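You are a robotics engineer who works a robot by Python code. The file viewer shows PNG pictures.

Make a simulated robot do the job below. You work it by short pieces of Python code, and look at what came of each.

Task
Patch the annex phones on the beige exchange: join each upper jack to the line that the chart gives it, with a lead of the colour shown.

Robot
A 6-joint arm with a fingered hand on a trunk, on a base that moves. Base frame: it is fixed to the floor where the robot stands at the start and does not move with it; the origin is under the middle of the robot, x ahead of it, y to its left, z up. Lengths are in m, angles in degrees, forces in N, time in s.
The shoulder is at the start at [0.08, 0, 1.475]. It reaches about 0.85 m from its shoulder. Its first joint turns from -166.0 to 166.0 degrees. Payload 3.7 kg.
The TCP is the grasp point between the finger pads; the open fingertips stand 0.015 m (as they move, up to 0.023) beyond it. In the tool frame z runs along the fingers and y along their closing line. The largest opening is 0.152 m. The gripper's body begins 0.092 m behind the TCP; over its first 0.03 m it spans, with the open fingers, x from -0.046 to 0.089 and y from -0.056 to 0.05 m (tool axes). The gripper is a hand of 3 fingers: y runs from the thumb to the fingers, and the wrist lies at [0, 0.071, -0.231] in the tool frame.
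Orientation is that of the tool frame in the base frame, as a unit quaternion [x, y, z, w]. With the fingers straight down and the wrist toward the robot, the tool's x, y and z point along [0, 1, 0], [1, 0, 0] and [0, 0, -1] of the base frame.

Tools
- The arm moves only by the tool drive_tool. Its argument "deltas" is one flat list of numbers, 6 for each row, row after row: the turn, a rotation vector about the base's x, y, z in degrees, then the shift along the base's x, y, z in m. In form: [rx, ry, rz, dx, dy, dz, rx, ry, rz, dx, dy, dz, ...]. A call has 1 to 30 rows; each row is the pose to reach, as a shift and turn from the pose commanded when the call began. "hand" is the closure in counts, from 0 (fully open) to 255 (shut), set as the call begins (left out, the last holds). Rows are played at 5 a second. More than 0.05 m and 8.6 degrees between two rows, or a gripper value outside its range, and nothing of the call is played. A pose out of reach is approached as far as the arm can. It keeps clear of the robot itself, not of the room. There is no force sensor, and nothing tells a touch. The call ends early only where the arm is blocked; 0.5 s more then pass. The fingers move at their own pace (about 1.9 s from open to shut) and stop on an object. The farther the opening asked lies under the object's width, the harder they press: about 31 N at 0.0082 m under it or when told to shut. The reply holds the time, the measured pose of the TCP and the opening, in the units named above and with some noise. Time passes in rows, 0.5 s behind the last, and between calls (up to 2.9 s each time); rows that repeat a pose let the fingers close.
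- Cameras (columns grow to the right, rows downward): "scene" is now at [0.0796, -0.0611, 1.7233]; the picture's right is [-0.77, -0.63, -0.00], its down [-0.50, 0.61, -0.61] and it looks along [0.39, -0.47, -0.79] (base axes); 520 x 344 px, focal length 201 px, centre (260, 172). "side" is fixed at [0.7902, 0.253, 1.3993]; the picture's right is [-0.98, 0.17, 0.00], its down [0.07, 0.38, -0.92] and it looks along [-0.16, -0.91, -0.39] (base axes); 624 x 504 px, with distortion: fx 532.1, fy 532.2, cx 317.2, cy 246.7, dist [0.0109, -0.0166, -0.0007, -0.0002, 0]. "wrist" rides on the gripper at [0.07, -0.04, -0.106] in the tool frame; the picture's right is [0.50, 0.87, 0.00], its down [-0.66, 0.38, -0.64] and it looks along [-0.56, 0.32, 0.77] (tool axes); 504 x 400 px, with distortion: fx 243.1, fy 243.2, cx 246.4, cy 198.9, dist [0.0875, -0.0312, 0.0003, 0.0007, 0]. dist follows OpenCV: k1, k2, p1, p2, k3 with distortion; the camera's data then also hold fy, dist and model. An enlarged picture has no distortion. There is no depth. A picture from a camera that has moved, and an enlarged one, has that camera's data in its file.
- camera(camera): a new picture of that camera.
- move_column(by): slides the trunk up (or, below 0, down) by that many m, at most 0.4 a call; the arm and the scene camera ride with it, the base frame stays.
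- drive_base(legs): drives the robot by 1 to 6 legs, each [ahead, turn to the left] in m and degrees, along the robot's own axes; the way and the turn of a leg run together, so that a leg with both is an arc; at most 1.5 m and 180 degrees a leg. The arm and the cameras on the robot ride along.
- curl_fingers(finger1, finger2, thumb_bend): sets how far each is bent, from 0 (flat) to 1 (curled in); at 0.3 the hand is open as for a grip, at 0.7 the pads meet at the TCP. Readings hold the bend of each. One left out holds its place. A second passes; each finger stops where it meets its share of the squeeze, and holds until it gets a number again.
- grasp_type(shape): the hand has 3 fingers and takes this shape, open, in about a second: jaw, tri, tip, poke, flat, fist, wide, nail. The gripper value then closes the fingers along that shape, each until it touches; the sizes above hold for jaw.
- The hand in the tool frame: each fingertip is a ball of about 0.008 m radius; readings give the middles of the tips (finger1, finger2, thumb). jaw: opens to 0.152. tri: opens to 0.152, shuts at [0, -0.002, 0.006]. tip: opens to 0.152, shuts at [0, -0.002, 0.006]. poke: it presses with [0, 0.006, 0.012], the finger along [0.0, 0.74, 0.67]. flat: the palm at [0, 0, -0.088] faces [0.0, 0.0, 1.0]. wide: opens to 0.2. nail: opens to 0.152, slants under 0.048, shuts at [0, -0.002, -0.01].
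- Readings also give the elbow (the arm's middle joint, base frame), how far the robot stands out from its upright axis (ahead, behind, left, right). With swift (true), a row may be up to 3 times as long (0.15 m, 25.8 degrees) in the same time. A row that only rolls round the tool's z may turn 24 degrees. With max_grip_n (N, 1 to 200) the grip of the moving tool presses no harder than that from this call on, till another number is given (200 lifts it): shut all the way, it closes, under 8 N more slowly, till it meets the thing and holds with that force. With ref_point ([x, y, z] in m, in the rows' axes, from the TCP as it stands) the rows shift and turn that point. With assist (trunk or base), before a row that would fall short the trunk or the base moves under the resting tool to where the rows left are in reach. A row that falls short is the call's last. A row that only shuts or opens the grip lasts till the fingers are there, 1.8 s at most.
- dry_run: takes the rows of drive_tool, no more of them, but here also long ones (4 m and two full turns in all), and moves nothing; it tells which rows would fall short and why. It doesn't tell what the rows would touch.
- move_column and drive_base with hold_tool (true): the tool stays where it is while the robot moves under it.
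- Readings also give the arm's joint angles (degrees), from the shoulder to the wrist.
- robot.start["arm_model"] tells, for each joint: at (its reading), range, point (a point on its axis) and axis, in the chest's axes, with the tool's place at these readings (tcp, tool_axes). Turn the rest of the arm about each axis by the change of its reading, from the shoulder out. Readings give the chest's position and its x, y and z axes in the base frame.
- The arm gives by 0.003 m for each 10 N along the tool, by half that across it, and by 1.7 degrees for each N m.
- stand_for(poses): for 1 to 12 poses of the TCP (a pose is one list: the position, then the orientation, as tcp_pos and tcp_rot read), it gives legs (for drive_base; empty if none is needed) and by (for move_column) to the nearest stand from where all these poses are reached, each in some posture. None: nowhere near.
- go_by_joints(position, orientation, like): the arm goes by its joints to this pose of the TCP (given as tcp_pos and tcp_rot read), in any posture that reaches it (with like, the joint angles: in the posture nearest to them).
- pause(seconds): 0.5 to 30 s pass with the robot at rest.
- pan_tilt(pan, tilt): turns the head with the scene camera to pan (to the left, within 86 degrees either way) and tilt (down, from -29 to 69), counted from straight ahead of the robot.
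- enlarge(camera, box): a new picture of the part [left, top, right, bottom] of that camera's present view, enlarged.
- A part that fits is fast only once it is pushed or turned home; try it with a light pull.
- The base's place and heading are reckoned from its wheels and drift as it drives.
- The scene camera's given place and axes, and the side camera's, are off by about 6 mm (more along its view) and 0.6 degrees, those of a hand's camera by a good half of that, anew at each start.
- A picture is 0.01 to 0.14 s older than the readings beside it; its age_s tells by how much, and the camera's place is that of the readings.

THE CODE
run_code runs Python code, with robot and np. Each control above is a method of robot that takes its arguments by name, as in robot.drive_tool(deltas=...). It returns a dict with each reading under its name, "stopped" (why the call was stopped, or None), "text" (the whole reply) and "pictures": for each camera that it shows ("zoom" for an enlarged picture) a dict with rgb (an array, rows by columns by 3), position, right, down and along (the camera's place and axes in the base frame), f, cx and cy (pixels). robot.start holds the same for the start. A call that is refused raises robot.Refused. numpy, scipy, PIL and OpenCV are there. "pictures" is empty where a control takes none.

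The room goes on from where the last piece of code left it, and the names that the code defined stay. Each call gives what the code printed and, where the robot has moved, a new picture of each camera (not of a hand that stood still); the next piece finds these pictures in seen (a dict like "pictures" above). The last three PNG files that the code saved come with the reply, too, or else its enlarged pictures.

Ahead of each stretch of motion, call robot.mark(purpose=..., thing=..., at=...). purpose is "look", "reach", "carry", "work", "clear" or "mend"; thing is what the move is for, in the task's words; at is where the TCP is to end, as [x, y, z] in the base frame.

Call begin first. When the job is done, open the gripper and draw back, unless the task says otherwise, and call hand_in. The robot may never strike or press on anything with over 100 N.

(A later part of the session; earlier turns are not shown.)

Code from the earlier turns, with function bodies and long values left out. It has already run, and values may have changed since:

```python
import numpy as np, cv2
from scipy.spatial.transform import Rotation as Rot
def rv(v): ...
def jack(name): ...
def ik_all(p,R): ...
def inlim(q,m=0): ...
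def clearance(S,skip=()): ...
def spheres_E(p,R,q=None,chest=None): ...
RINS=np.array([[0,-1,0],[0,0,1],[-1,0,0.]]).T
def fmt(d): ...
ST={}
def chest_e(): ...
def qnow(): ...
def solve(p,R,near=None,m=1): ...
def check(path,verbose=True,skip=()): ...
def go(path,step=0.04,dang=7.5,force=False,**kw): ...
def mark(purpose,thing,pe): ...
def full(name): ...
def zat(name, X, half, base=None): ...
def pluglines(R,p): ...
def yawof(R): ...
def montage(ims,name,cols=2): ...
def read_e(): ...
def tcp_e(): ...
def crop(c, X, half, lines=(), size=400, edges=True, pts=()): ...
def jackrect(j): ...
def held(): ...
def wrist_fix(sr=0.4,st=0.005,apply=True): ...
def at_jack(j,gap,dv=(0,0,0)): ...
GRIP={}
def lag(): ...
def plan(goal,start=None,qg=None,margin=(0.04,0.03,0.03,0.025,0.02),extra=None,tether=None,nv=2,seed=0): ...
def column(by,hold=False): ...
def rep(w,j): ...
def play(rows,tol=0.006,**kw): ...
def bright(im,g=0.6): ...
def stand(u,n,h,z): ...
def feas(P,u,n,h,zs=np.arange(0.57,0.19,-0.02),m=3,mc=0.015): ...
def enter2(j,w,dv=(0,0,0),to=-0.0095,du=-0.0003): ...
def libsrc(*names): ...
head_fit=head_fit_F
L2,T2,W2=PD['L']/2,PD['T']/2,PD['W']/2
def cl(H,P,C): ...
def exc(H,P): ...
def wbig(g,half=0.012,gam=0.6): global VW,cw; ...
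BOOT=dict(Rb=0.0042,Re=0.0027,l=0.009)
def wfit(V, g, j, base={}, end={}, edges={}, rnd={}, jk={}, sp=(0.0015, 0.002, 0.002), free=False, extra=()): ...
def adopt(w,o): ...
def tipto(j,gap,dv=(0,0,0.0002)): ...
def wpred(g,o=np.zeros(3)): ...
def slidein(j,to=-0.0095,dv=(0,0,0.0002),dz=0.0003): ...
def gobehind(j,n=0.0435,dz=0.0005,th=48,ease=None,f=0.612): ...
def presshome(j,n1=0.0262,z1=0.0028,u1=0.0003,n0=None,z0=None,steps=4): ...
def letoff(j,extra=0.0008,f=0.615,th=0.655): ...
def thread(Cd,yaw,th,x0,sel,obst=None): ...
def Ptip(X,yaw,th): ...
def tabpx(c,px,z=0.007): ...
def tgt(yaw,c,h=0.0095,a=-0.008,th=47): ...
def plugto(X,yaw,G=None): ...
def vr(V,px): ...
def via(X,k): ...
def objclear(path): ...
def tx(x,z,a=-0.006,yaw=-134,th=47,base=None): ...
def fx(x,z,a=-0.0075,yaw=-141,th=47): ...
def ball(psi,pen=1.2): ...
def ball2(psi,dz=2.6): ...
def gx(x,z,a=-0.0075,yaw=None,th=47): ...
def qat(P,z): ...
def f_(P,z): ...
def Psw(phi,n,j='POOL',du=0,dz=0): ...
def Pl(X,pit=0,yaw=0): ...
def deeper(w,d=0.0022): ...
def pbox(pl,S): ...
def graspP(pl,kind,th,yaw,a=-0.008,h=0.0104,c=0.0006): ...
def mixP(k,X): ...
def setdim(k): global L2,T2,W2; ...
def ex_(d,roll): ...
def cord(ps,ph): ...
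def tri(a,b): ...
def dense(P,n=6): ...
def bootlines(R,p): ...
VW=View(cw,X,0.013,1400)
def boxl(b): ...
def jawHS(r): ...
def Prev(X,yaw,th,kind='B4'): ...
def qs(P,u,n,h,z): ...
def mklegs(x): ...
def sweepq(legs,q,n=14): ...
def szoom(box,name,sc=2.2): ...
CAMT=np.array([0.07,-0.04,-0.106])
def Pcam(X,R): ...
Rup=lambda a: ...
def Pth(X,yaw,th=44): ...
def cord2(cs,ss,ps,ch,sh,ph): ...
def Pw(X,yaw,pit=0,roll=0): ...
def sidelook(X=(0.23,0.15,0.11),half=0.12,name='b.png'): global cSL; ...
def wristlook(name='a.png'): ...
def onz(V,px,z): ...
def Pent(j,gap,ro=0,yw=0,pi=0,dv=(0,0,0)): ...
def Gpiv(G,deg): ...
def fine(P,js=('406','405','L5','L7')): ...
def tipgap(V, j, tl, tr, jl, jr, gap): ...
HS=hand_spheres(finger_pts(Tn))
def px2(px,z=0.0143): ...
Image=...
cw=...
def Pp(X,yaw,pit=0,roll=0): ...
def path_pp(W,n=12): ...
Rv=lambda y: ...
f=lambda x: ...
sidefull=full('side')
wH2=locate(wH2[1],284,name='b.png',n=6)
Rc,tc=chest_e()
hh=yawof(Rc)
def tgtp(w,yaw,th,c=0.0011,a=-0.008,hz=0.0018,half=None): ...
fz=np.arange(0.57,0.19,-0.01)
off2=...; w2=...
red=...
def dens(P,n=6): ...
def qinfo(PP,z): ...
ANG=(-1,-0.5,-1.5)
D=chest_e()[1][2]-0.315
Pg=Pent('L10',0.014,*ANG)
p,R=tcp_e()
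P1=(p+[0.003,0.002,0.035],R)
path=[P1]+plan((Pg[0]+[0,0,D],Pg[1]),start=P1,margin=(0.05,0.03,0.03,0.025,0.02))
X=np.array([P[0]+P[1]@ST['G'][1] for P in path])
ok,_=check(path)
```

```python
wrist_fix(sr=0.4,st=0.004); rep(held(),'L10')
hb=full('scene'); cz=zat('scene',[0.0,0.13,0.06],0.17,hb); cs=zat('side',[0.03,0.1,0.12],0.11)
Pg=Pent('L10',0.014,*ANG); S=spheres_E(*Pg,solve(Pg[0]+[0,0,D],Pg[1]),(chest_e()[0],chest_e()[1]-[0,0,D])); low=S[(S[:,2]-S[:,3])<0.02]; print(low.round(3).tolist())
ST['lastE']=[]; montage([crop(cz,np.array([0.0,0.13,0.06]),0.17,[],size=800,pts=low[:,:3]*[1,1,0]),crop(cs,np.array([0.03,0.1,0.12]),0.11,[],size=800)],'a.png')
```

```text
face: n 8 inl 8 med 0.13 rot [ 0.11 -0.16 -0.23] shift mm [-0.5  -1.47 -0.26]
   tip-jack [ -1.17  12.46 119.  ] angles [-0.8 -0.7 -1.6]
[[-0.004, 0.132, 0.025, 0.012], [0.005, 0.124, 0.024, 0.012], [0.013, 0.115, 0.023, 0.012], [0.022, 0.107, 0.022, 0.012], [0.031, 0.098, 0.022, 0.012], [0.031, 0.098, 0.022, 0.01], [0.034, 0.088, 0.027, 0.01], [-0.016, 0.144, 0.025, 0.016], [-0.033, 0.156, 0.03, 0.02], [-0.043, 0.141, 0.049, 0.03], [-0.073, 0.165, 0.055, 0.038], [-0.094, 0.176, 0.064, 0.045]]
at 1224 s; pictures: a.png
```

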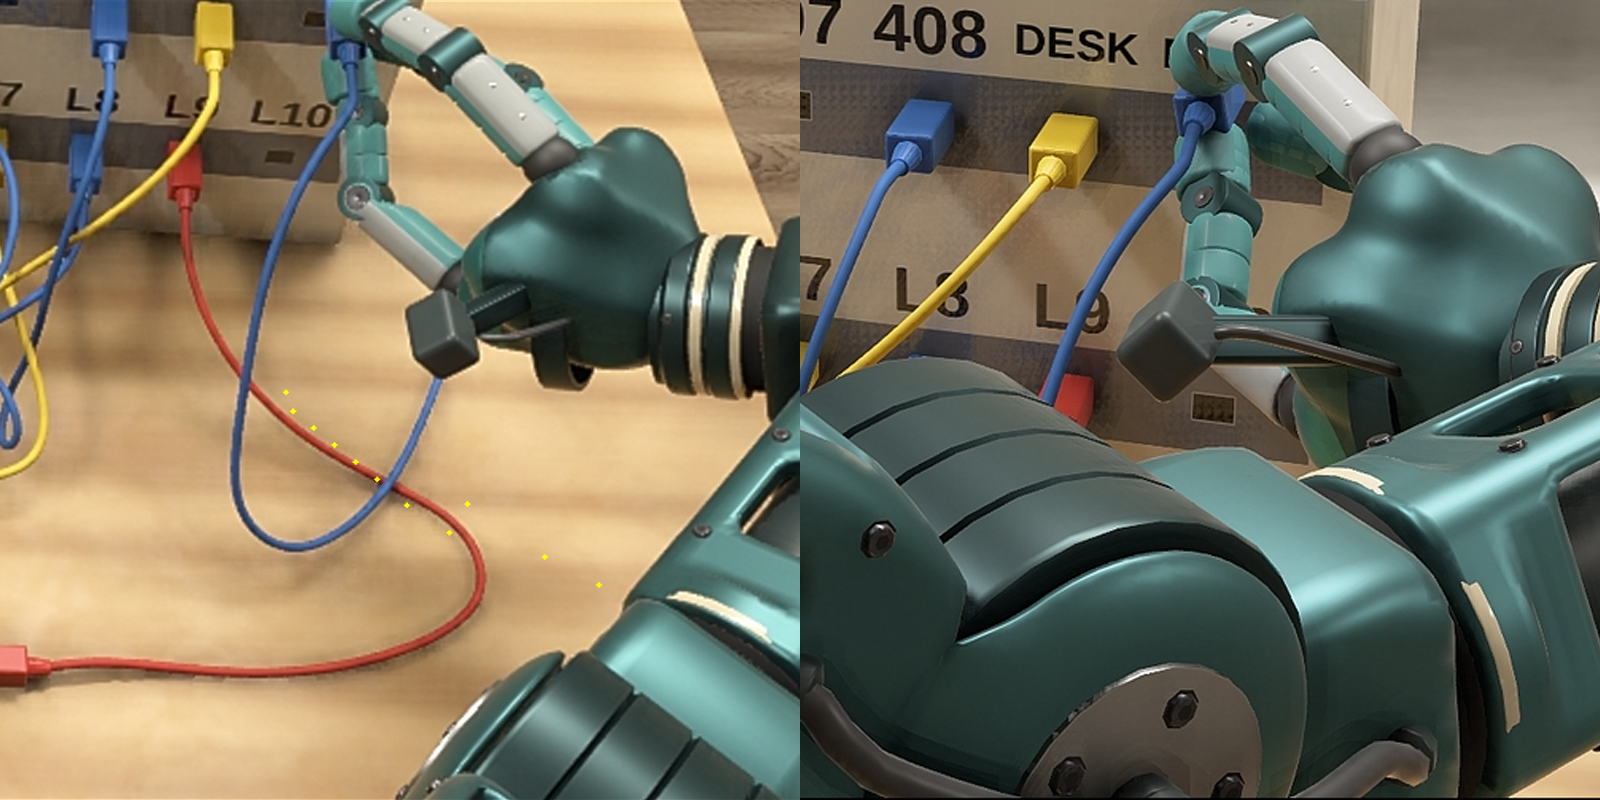

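```python
column(-0.1175); lag(); wrist_fix(sr=0.4,st=0.004); g=held(); rep(g,'L10'); print(chest_e()[1],qnow().round()); wbig(g,half=0.014)
cs=zat('side',g[1],0.035); hb=full('scene'); cz=zat('scene',g[1],0.05,hb); montage([crop(cs,g[1],0.03,pluglines(*g)+jackrect('L10'),size=700,edges=False),crop(cz,g[1],0.04,pluglines(*g)+jackrect('L10'),size=700,edges=False)],'b.png')
for k in range(10): pass
print('pred base',[VW.proj(np.array([[-L2,BOOT['Rb']*np.cos(k*np.pi/5),BOOT['Rb']*np.sin(k*np.pi/5)]])@g[0].T+g[1])[0].round().tolist() for k in range(10)])
print('jack',{(a,b):VW.proj(np.array([jack('L10')+[a*0.0071,0,b*0.00525]]))[0].round().tolist() for a in (1,-1) for b in (1,-1)})
```

```text
lag mm [-0.5 -0.3  0.3] rot [-0.3  0.   0.1] tips [[0.0178, 0.0102, 0.0093], [-0.0135, 0.0079, 0.0062], [-0.0003, -0.0057, 0.0053]]
face: n 10 inl 10 med 0.2 rot [-0.11  0.02 -0.02] shift mm [-0.35  0.35  0.96]
   tip-jack [-1.58 12.8   2.78] angles [-0.9 -0.8 -1.5]
[0.1919 0.6818 0.3187] [  47.   46.   48.   66. -109.  -46.]
pred base [[916.0, 563.0], [904.0, 709.0], [807.0, 820.0], [665.0, 854.0], [531.0, 798.0], [456.0, 673.0], [468.0, 528.0], [564.0, 417.0], [706.0, 383.0], [841.0, 438.0]]
jack {(1, 1): [774.0, 574.0], (1, -1): [383.0, 663.0], (-1, 1): [888.0, 1105.0], (-1, -1): [497.0, 1192.0]}
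at 1226 s; pictures: scene, wrist, side, a.png, b.png
```

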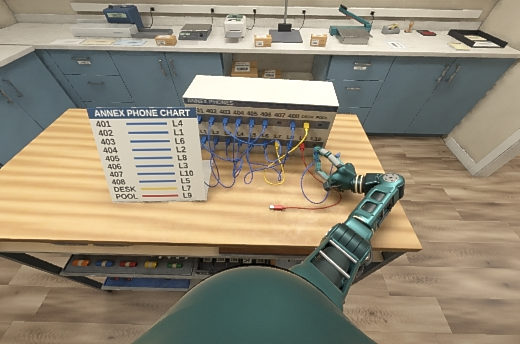

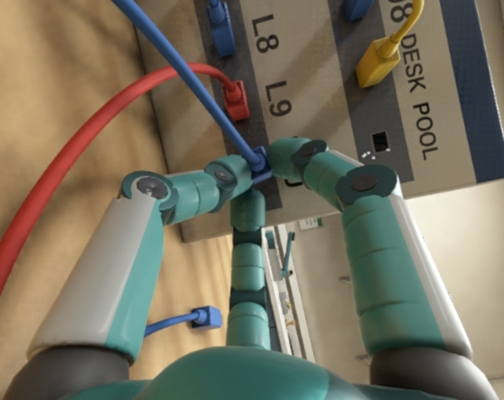

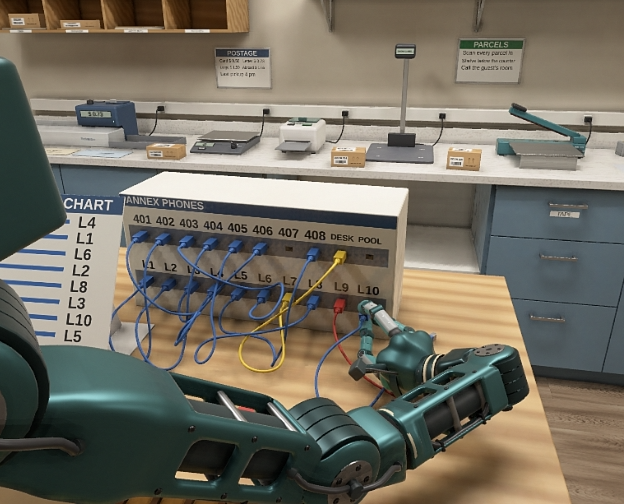

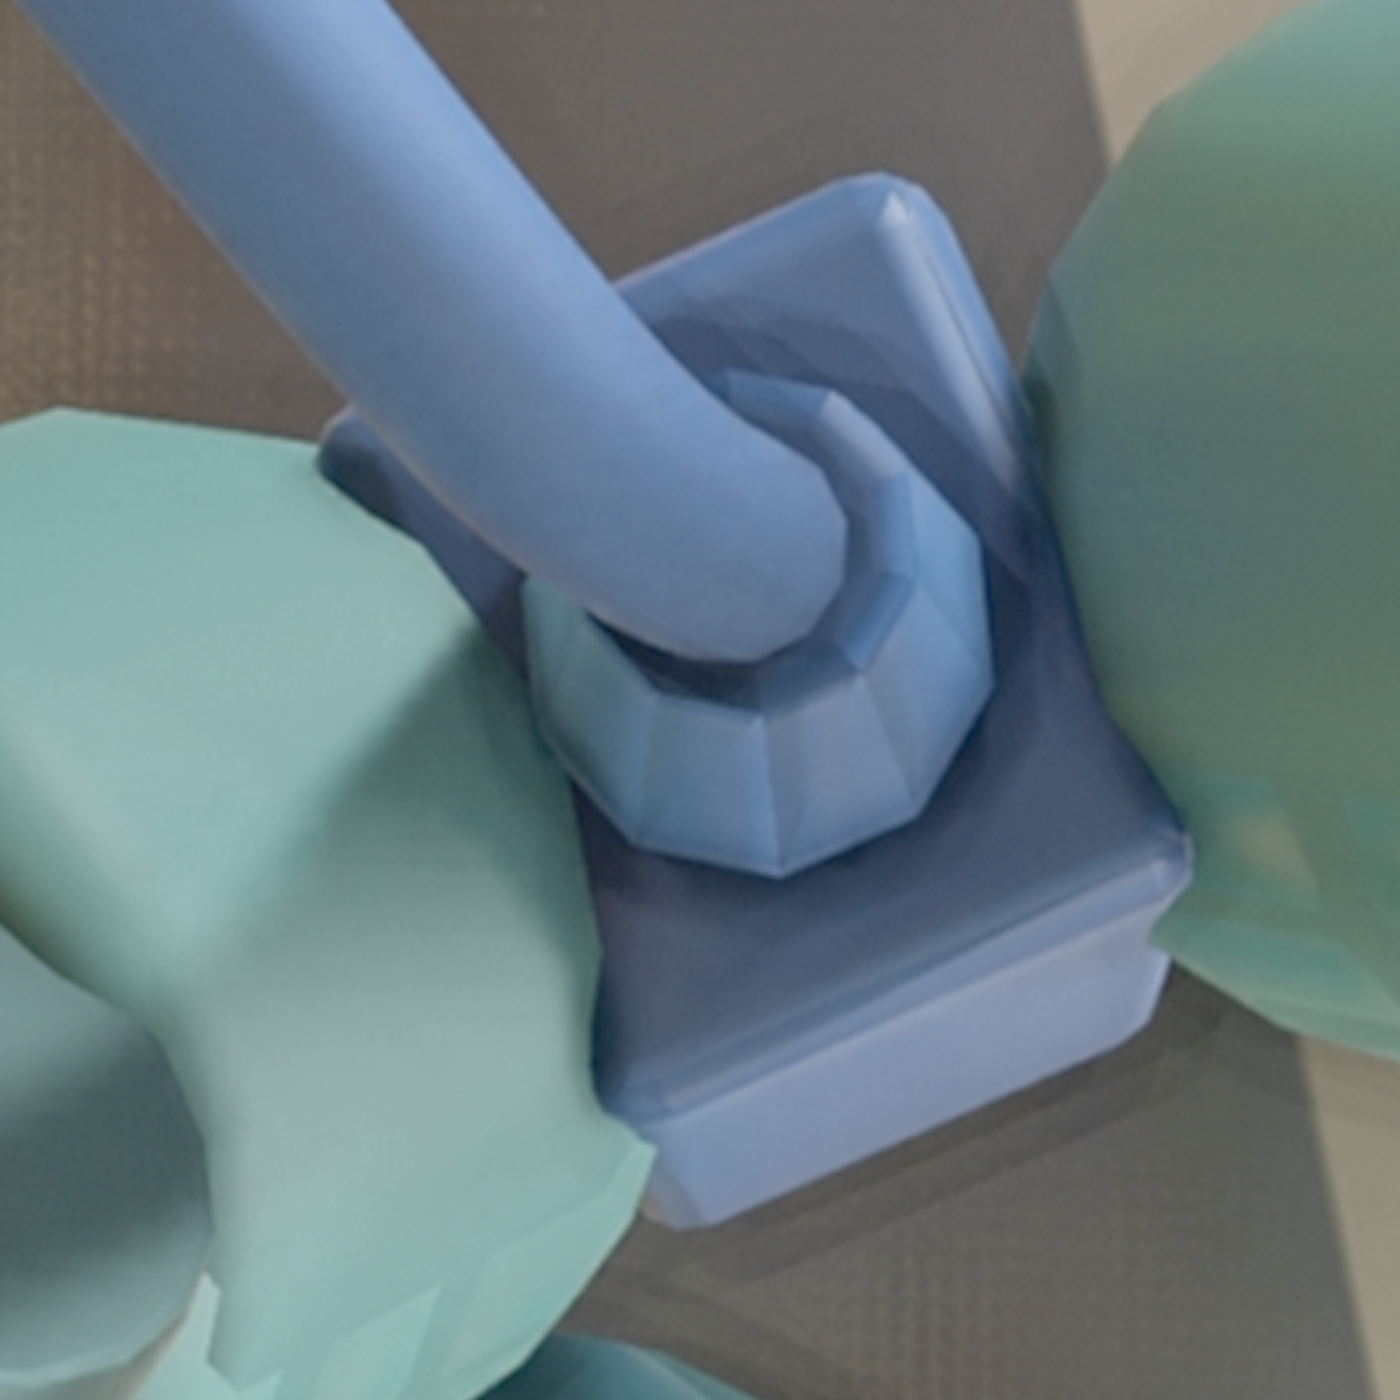

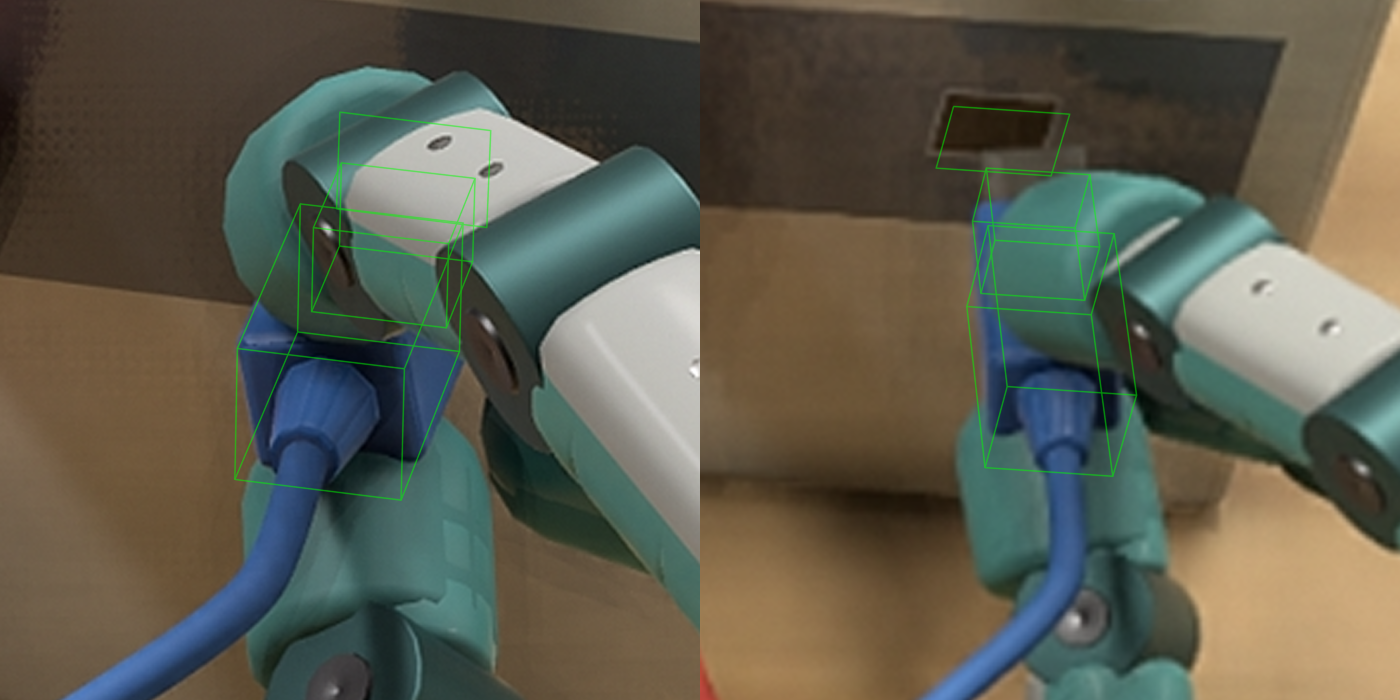

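```python
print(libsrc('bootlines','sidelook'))
w,o=wfit(VW,g,'L10',base={0:(981,535),1:(993,688),2:(920,818),3:(780,878),4:(635,843),5:(535,725),6:(522,582)},end={8:(727,372),9:(832,392),0:(908,475),1:(916,580),2:(863,672),3:(764,712),4:(660,692)},edges={'-0-':[(640,272),(740,227),(830,187)],'+0+':[(750,1209),(920,1133),(1080,1061)]},sp=(0.0015,0.003,0.002))
cs=zat('side',g[1],0.03); b,fh=head_fit(); hb=b.moved(*fh); cz=zat('scene',g[1],0.04,b).moved(*fh); Xc=w[1]-w[0][:,0]*0.012
montage([bright(crop(cs,Xc,0.015,pluglines(*w)+bootlines(*w),size=700,edges=False),0.6),bright(crop(cs,Xc,0.015,[],size=700,edges=False),0.6),bright(crop(cz,w[1]+w[0][:,0]*0.008,0.03,pluglines(*w)+bootlines(*w)+jackrect('L10'),size=700,edges=False),0.6),bright(crop(cw,g[1]-g[0][:,0]*0.003,0.014,pluglines(w[0],w[1]-o)+bootlines(w[0],w[1]-o),size=700,edges=False),0.6)],'a.png',cols=2)
```

```text
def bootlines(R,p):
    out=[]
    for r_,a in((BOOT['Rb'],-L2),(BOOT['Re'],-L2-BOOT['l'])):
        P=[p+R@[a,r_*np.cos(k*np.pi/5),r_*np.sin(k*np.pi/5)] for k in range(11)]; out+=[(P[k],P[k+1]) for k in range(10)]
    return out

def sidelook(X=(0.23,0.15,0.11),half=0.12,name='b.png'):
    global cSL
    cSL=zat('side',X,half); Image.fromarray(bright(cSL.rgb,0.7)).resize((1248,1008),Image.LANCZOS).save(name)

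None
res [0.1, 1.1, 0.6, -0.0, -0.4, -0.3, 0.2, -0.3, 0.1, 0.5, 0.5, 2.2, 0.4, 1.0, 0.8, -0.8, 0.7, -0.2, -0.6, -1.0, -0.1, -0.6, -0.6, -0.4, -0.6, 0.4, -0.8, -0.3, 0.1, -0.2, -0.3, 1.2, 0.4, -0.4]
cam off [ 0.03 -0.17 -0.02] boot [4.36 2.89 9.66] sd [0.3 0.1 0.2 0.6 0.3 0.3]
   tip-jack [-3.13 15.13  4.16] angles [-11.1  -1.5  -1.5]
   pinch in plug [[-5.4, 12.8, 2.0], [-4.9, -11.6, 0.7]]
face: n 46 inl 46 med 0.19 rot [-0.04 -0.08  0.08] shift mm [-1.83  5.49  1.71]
at 1226 s; pictures: a.png
```

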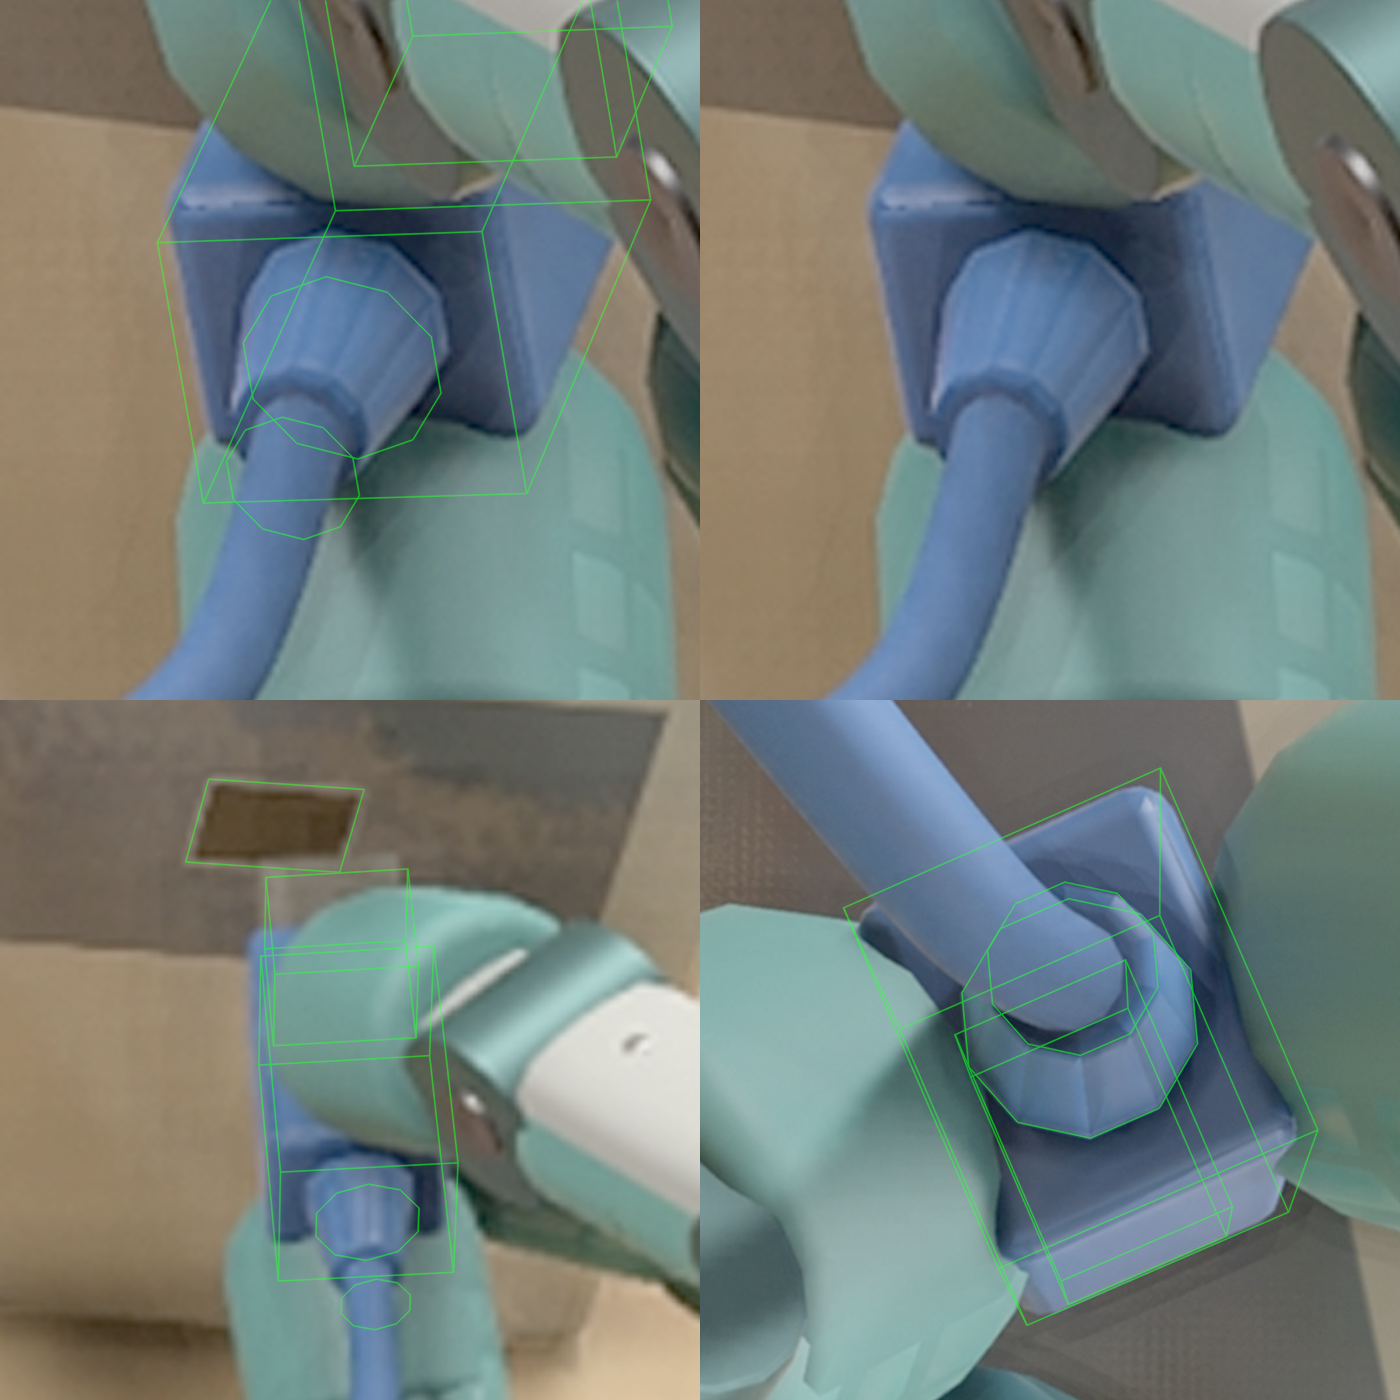

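```python
wd=deeper(w,0.0038); rep(wd,'L10'); cmd_s=ST['cmd']; adopt(wd,o)
montage([bright(crop(cs,Xc,0.015,pluglines(*wd)+bootlines(*wd),size=700,edges=False),0.6),bright(crop(cz,w[1]+w[0][:,0]*0.008,0.03,pluglines(*wd)+bootlines(*wd)+jackrect('L10'),size=700,edges=False),0.6)],'a.png',cols=2)
Rc,tc=chest_e(); hh=yawof(Rc); print('now',fmt(clearance(spheres_E(*tcp_e(),None,chest_e()))))
for a in ((-11,-1.5,-1.5),(-6,-1,-2.5),(-4.5,-1,-3),(-3,-1,-3),(-3,-1,-4),(0,-1,-4)):
    P=Pent('L10',-0.0095,*a); c_=clearance(spheres_E(*P,None,chest_e())); print(a,'hand table',round(1e3*c_['table'],1),'exch',round(1e3*c_['exch'],1),qinfo(P,tc[2]))
cwz=zat('wrist',[-0.059,0.055,0.007],0.03); Image.fromarray(cwz.rgb).save('b.png')
```

```text
tip-jack [-2.68 11.36  4.11] angles [-11.1  -1.5  -1.5]
now {'table': 12, 'exch': 26, 'chart': 365, 'plugs': 33}
(-11, -1.5, -1.5) hand table 7.5 exch 5.3 [([45, 52, 37, 64, -105, -51], 18)]
(-6, -1, -2.5) hand table 4.1 exch 5.3 [([45, 55, 26, 66, -105, -54], 8)]
(-4.5, -1, -3) hand table 3.5 exch 5.4 [([45, 56, 24, 67, -104, -55], 6)]
(-3, -1, -3) hand table 1.7 exch 5.5 [([45, 58, 17, 67, -103, -58], 3)]
(-3, -1, -4) hand table 4.2 exch 5.7 [([45, 56, 22, 68, -105, -54], 6)]
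(0, -1, -4) hand table 0.5 exch 5.7 []
at 1226 s; pictures: a.png, b.png
```

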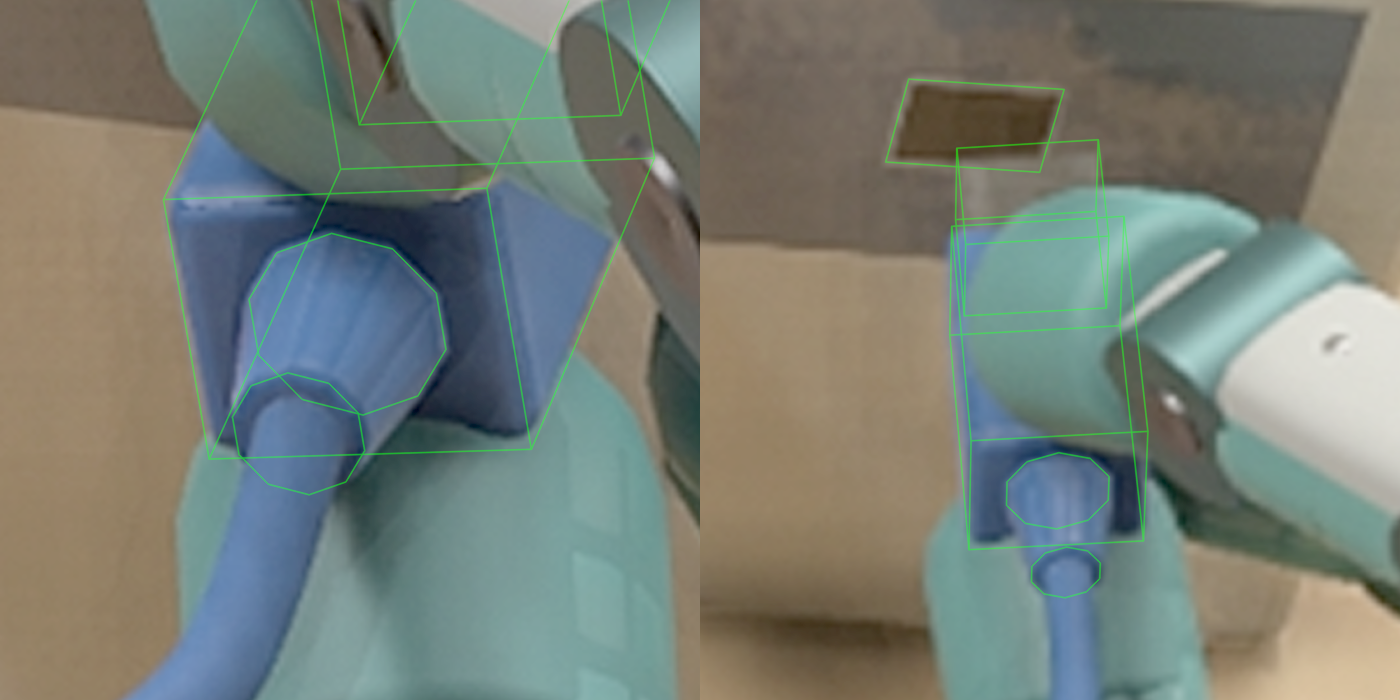

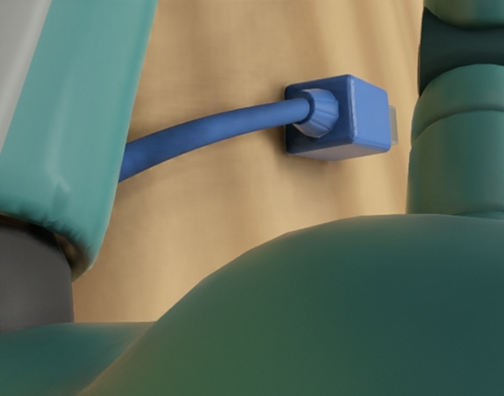

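```python
ANG=(-5.3,-2.2,-3); P=Pent('L10',0.002,*ANG,dv=(0,0,0.0002)); print(qinfo(P,tc[2]),qinfo(Pent('L10',-0.0095,*ANG),tc[2]))
go([P],step=0.006,dang=2.5); lag(); wrist_fix(sr=0.3,st=0.003); g=held(); rep(g,'L10')
gq=(g[0],g[1]); cw=zat('wrist',g[1],0.018); cs=zat('side',g[1],0.03); b,fh=head_fit(); cz=zat('scene',g[1],0.04,b).moved(*fh); Xc=g[1]-g[0][:,0]*0.012
r_=g[1]-cw.t; gs=(g[0],g[1]-r_/np.linalg.norm(r_)*0.0038)
montage([bright(crop(cs,Xc,0.015,pluglines(*g)+bootlines(*g),size=700,edges=False),0.6),bright(crop(cz,g[1]+g[0][:,0]*0.02,0.016,pluglines(*g)[12:]+jackrect('L10'),size=700,edges=False),0.6),bright(crop(cz,g[1]+g[0][:,0]*0.02,0.016,[],size=700,edges=False),0.6),bright(crop(cw,g[1]-g[0][:,0]*0.003,0.015,pluglines(*gs)[:12]+bootlines(*gs)+jackrect('L10'),size=700,edges=False),0.6)],'a.png',cols=2)
```

```text
[([46, 48, 41, 69, -107, -46], 8)] [([45, 52, 33, 68, -105, -50], 8)]
ok qmin [  46.   48.   41.   69. -107.  -46.] qmax [  46.   48.   41.   69. -107.  -46.] end [  46.   48.   41.   69. -107.  -46.] jump 7.8 {'table': 5, 'exch': 17, 'chart': 360, 'plugs': 28}
lag mm [-1.5  0.8 -0.1] rot [ 0.5  0.6 -0.1] tips [[0.0178, 0.0102, 0.0093], [-0.0135, 0.0079, 0.0062], [-0.0003, -0.0057, 0.0053]]
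face: n 10 inl 10 med 0.52 rot [ 0.07  0.38 -0.02] shift mm [-0.78  0.57 -0.08]
   tip-jack [-0.86  2.57 -0.19] angles [-5.7 -2.2 -3.1]
face: n 45 inl 45 med 0.19 rot [-0.05 -0.07  0.08] shift mm [-1.97  5.69  1.73]
at 1227 s; pictures: scene, wrist, side, a.png
```

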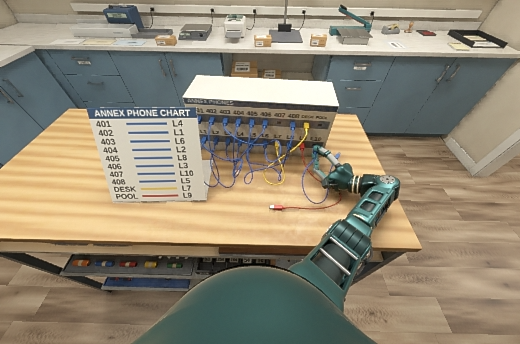

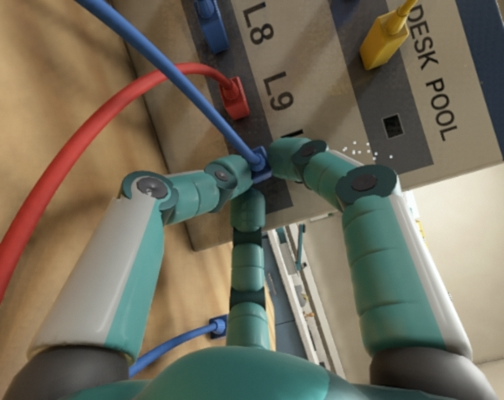

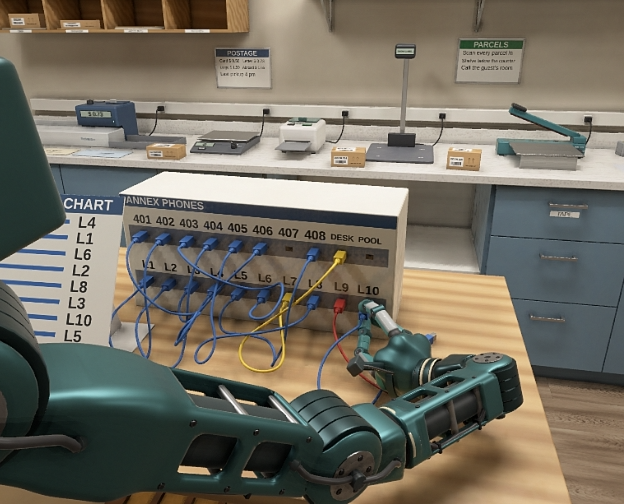

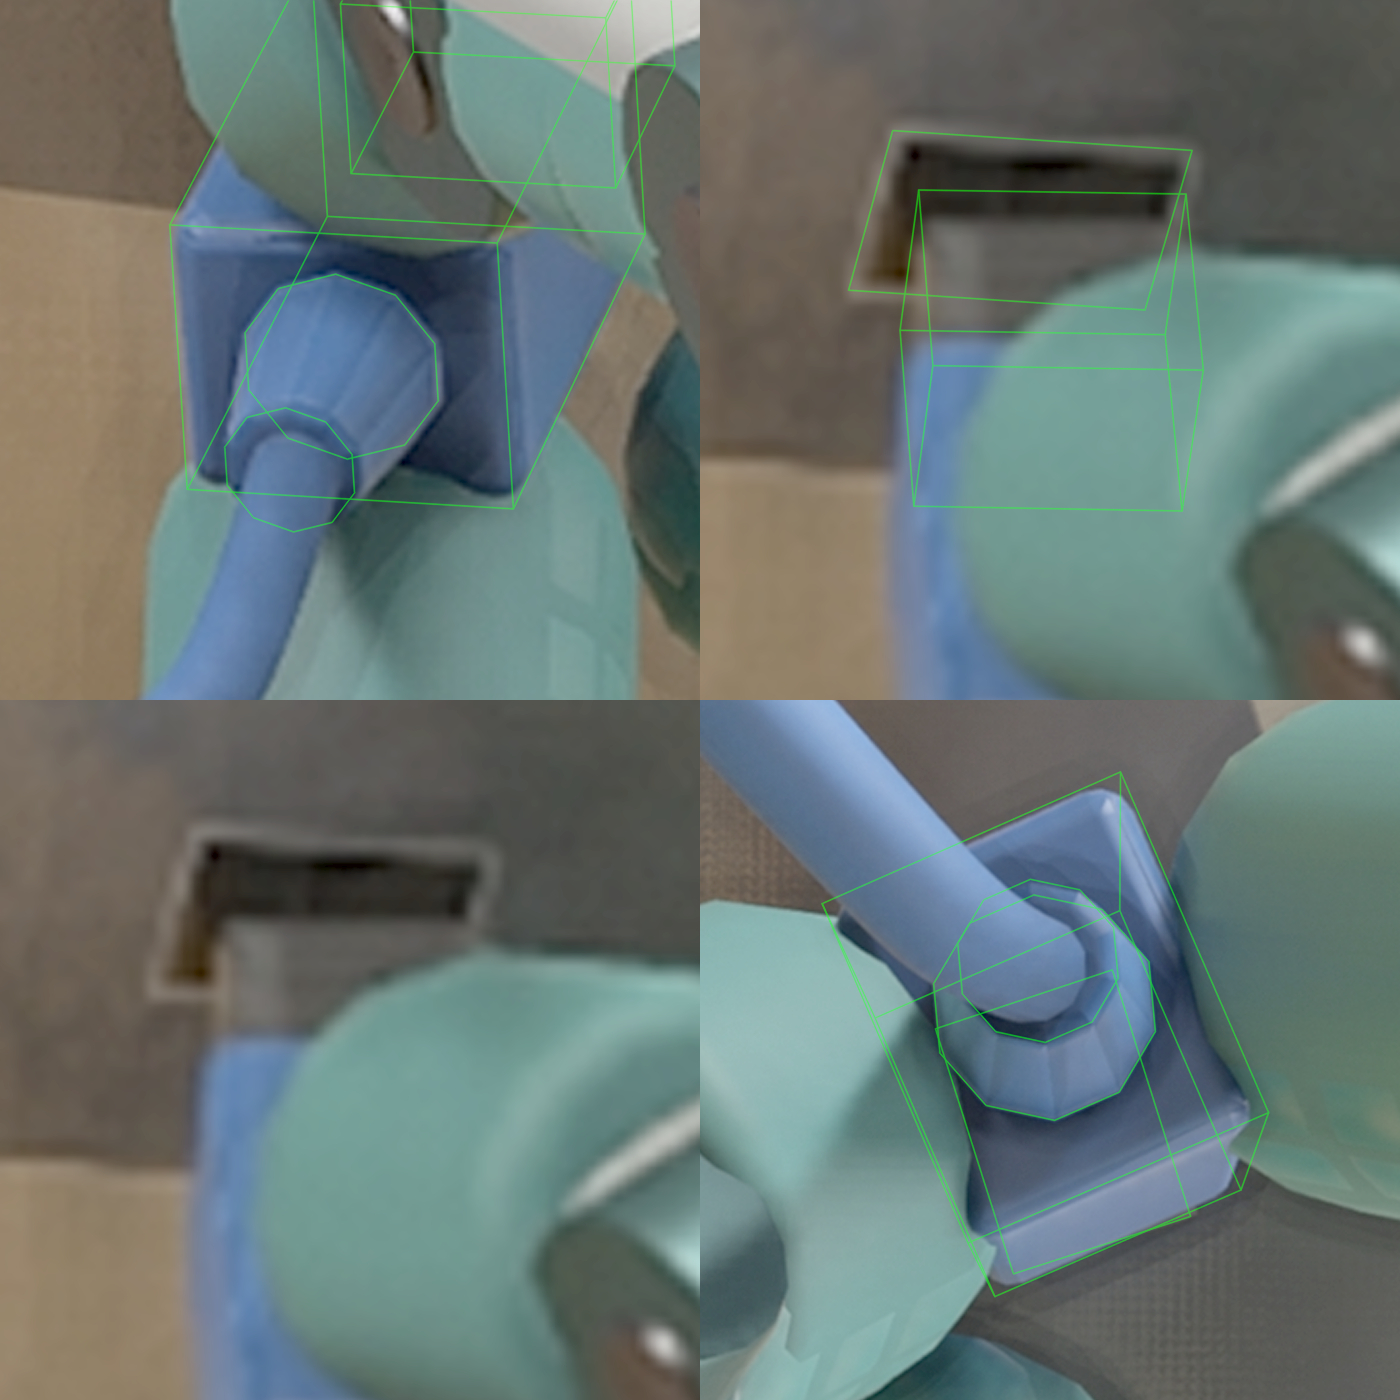

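```python
okk=enter2('L10',held(),dv=(-0.0001,0,0.0002),du=0); print(okk)
def sidecheck(j,dd=0.0038):
    cmd0=ST['cmd']; tb0=ST['tbe'].copy(); ST['cmd']=(cmd0[0]+[0,read_e()[0][1]-cmd0[0][1],0],cmd0[1]); wrist_fix(sr=0.3,st=0.003); g=held(); rep(g,j); print('actual-cmd',((ST['cmd'][0]-cmd0[0])*1e3).round(2)); ST['act']=ST['cmd']
    cw=zat('wrist',g[1],0.018); cs=zat('side',g[1],0.03); b,fh=head_fit(); cz=zat('scene',g[1],0.04,b).moved(*fh); Xc=g[1]-g[0][:,0]*0.012
    r_=g[1]-cw.t; gs=(g[0],g[1]-r_/np.linalg.norm(r_)*dd)
    montage([bright(crop(cs,Xc,0.015,pluglines(*g)+bootlines(*g),size=520,edges=False),0.6),bright(crop(cz,g[1]+g[0][:,0]*0.002,0.026,pluglines(*g)[:12]+bootlines(*g)+jackrect(j),size=520,edges=False),0.6),bright(crop(cw,g[1]-g[0][:,0]*0.003,0.015,pluglines(*gs)[:12]+bootlines(*gs)+jackrect(j),size=520,edges=False),0.6)],'a.png',cols=3)
    ST['cmd']=cmd0; ST['tbe']=tb0; return g
g=sidecheck('L10')
```

```text
lag mm [ 0.7  1.1 -0.1] rot [ 0.4  0.  -0.2] tips [[0.0178, 0.0102, 0.0093], [-0.0135, 0.0079, 0.0062], [-0.0005, -0.0048, 0.0042]]
held back mm 1.0
lag mm [1.1 6.3 0.4] rot [ 0.3 -0.1  0.2] tips [[0.0178, 0.0102, 0.0093], [-0.0135, 0.0079, 0.0062], [-0.0001, -0.0064, 0.0038]]
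True
face: n 12 inl 12 med 0.45 rot [ 0.08 -0.23  0.17] shift mm [ 0.23 -0.48  0.31]
   tip-jack [ 0.64 -3.64  0.32] angles [-5.5 -2.  -3.1]
actual-cmd [0.66 5.85 0.15]
face: n 45 inl 45 med 0.22 rot [-0.05 -0.08  0.08] shift mm [-1.72  5.95  2.  ]
at 1229 s; pictures: scene, wrist, side, a.png
```

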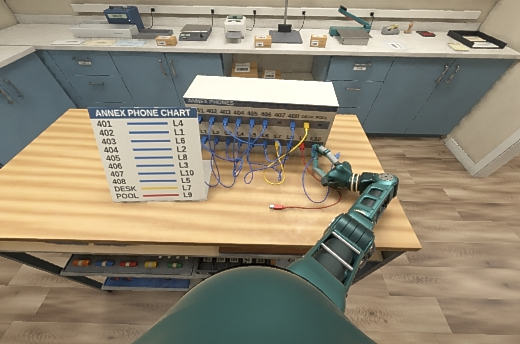

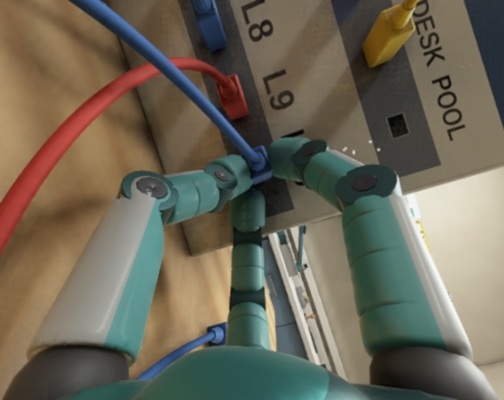

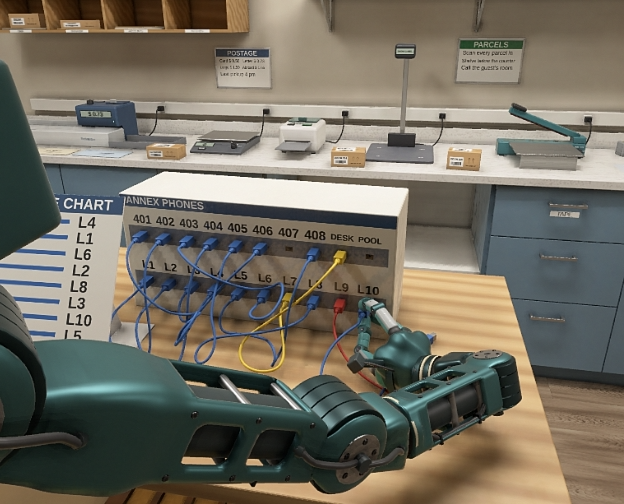

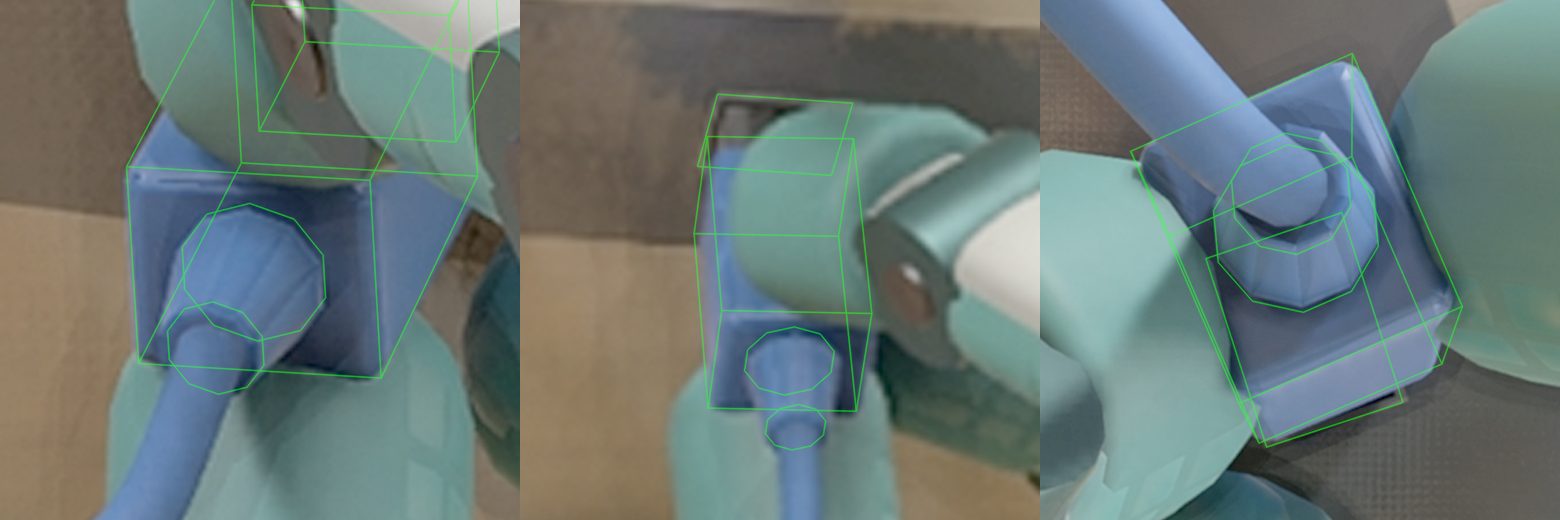

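```python
def nudge(dv,rot=(0,0,0),ctr=None,n=2):
    p,R=tcp_e(); ctr=held()[1] if ctr is None else ctr; v=RINS@np.radians(rot); rows=[]
    for s in np.linspace(0,1,n+1)[1:]:
        Q=rv(v*s); rows.append((ctr+Q@(p-ctr)+np.array(dv)*s,Q@R))
    check(rows); play(rows,tol=0.014); lag()
mark('work',ST['what']+' into jack L10',tcp_e()[0]); nudge((-0.0017,0.0005,0.0),rot=(1.6,0,0)); g=sidecheck('L10')
```

```text
ok qmin [  45.   54.   26.   67. -104.  -53.] qmax [  45.   55.   28.   68. -104.  -52.] end [  45.   55.   26.   68. -104.  -53.] jump 8.1 {'table': 3, 'exch': 6, 'chart': 362, 'plugs': 28}
lag mm [1.6 4.8 0.1] rot [0.7 0.5 0.5] tips [[0.0178, 0.0102, 0.0093], [-0.0135, 0.0079, 0.0062], [-0.0001, -0.0064, 0.0038]]
face: n 9 inl 9 med 0.4 rot [-0.06  0.06  0.07] shift mm [ 1.71 -0.86  0.26]
   tip-jack [ 0.15 -5.    0.6 ] angles [-4.1 -2.1 -3. ]
actual-cmd [1.86 3.98 0.4 ]
face: n 45 inl 45 med 0.2 rot [-0.06 -0.07  0.08] shift mm [-1.99  6.36  1.66]
at 1230 s; pictures: scene, wrist, side, a.png
```

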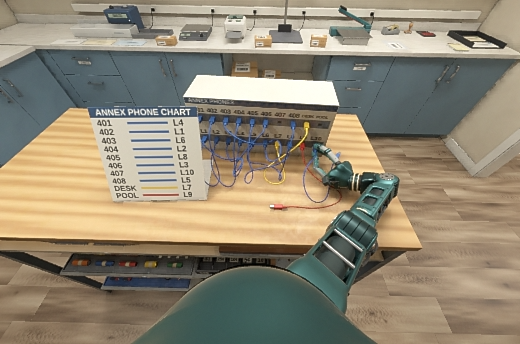

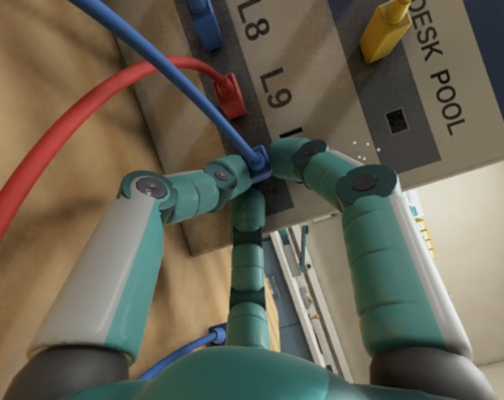

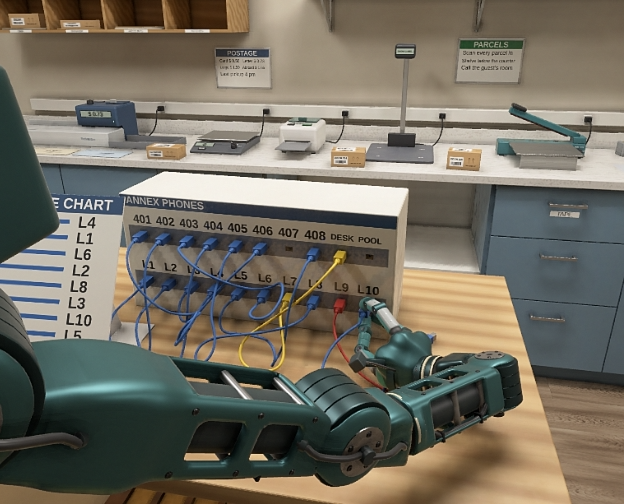

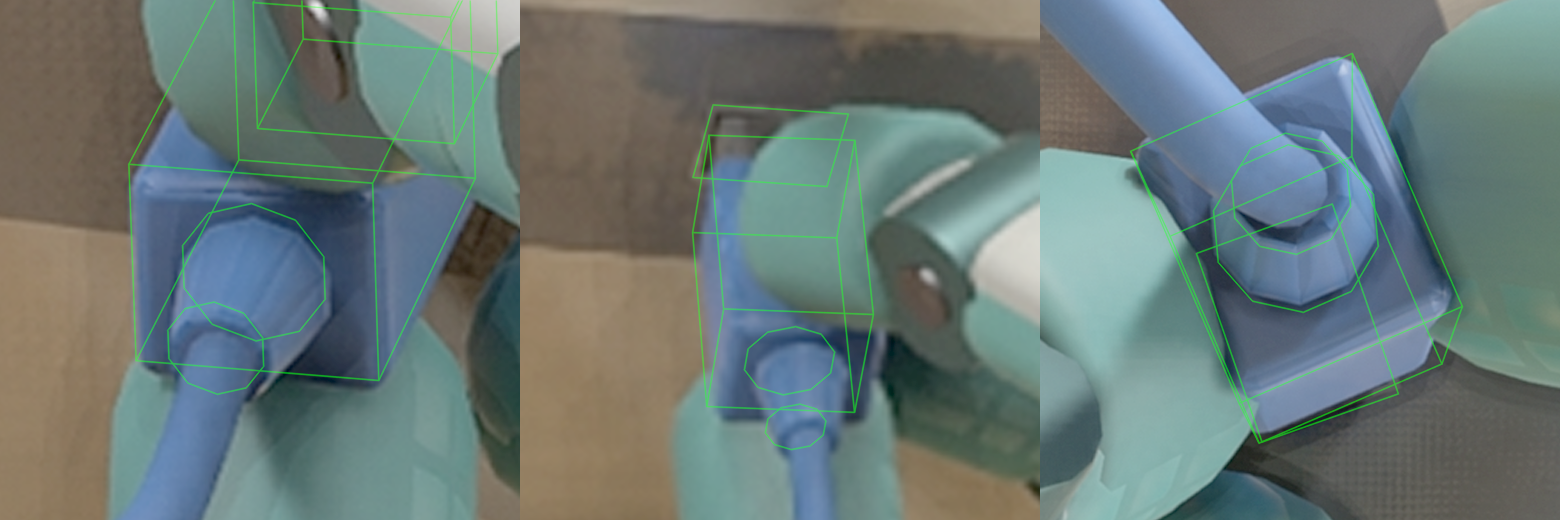

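```python
nudge((0.0003,-0.0005,-0.0018),rot=(0.6,0,0)); g=sidecheck('L10')
cz=zat('scene',[-0.01,0.13,0.01],0.06); Image.fromarray(bright(cz.rgb,0.7)).resize((1040,688),Image.LANCZOS).save('b.png')
```

```text
ok qmin [  45.   55.   24.   68. -104.  -54.] qmax [  45.   55.   26.   68. -104.  -53.] end [  45.   55.   24.   68. -104.  -54.] jump 7.3 {'table': 1, 'exch': 6, 'chart': 363, 'plugs': 29}
lag mm [0.9 5.2 2.1] rot [0.4 0.9 0.2] tips [[0.0178, 0.0102, 0.0093], [-0.0135, 0.0079, 0.0062], [-0.0001, -0.0064, 0.0038]]
face: n 9 inl 9 med 0.46 rot [-0.16  0.54 -0.03] shift mm [ 1.25 -0.83  2.07]
   tip-jack [-0.31 -5.19  0.76] angles [-4.  -2.2 -2.9]
actual-cmd [1.09 4.3  2.37]
face: n 45 inl 45 med 0.19 rot [-0.05 -0.07  0.08] shift mm [-2.07  6.09  1.63]
at 1230 s; pictures: scene, wrist, side, a.png, b.png
```

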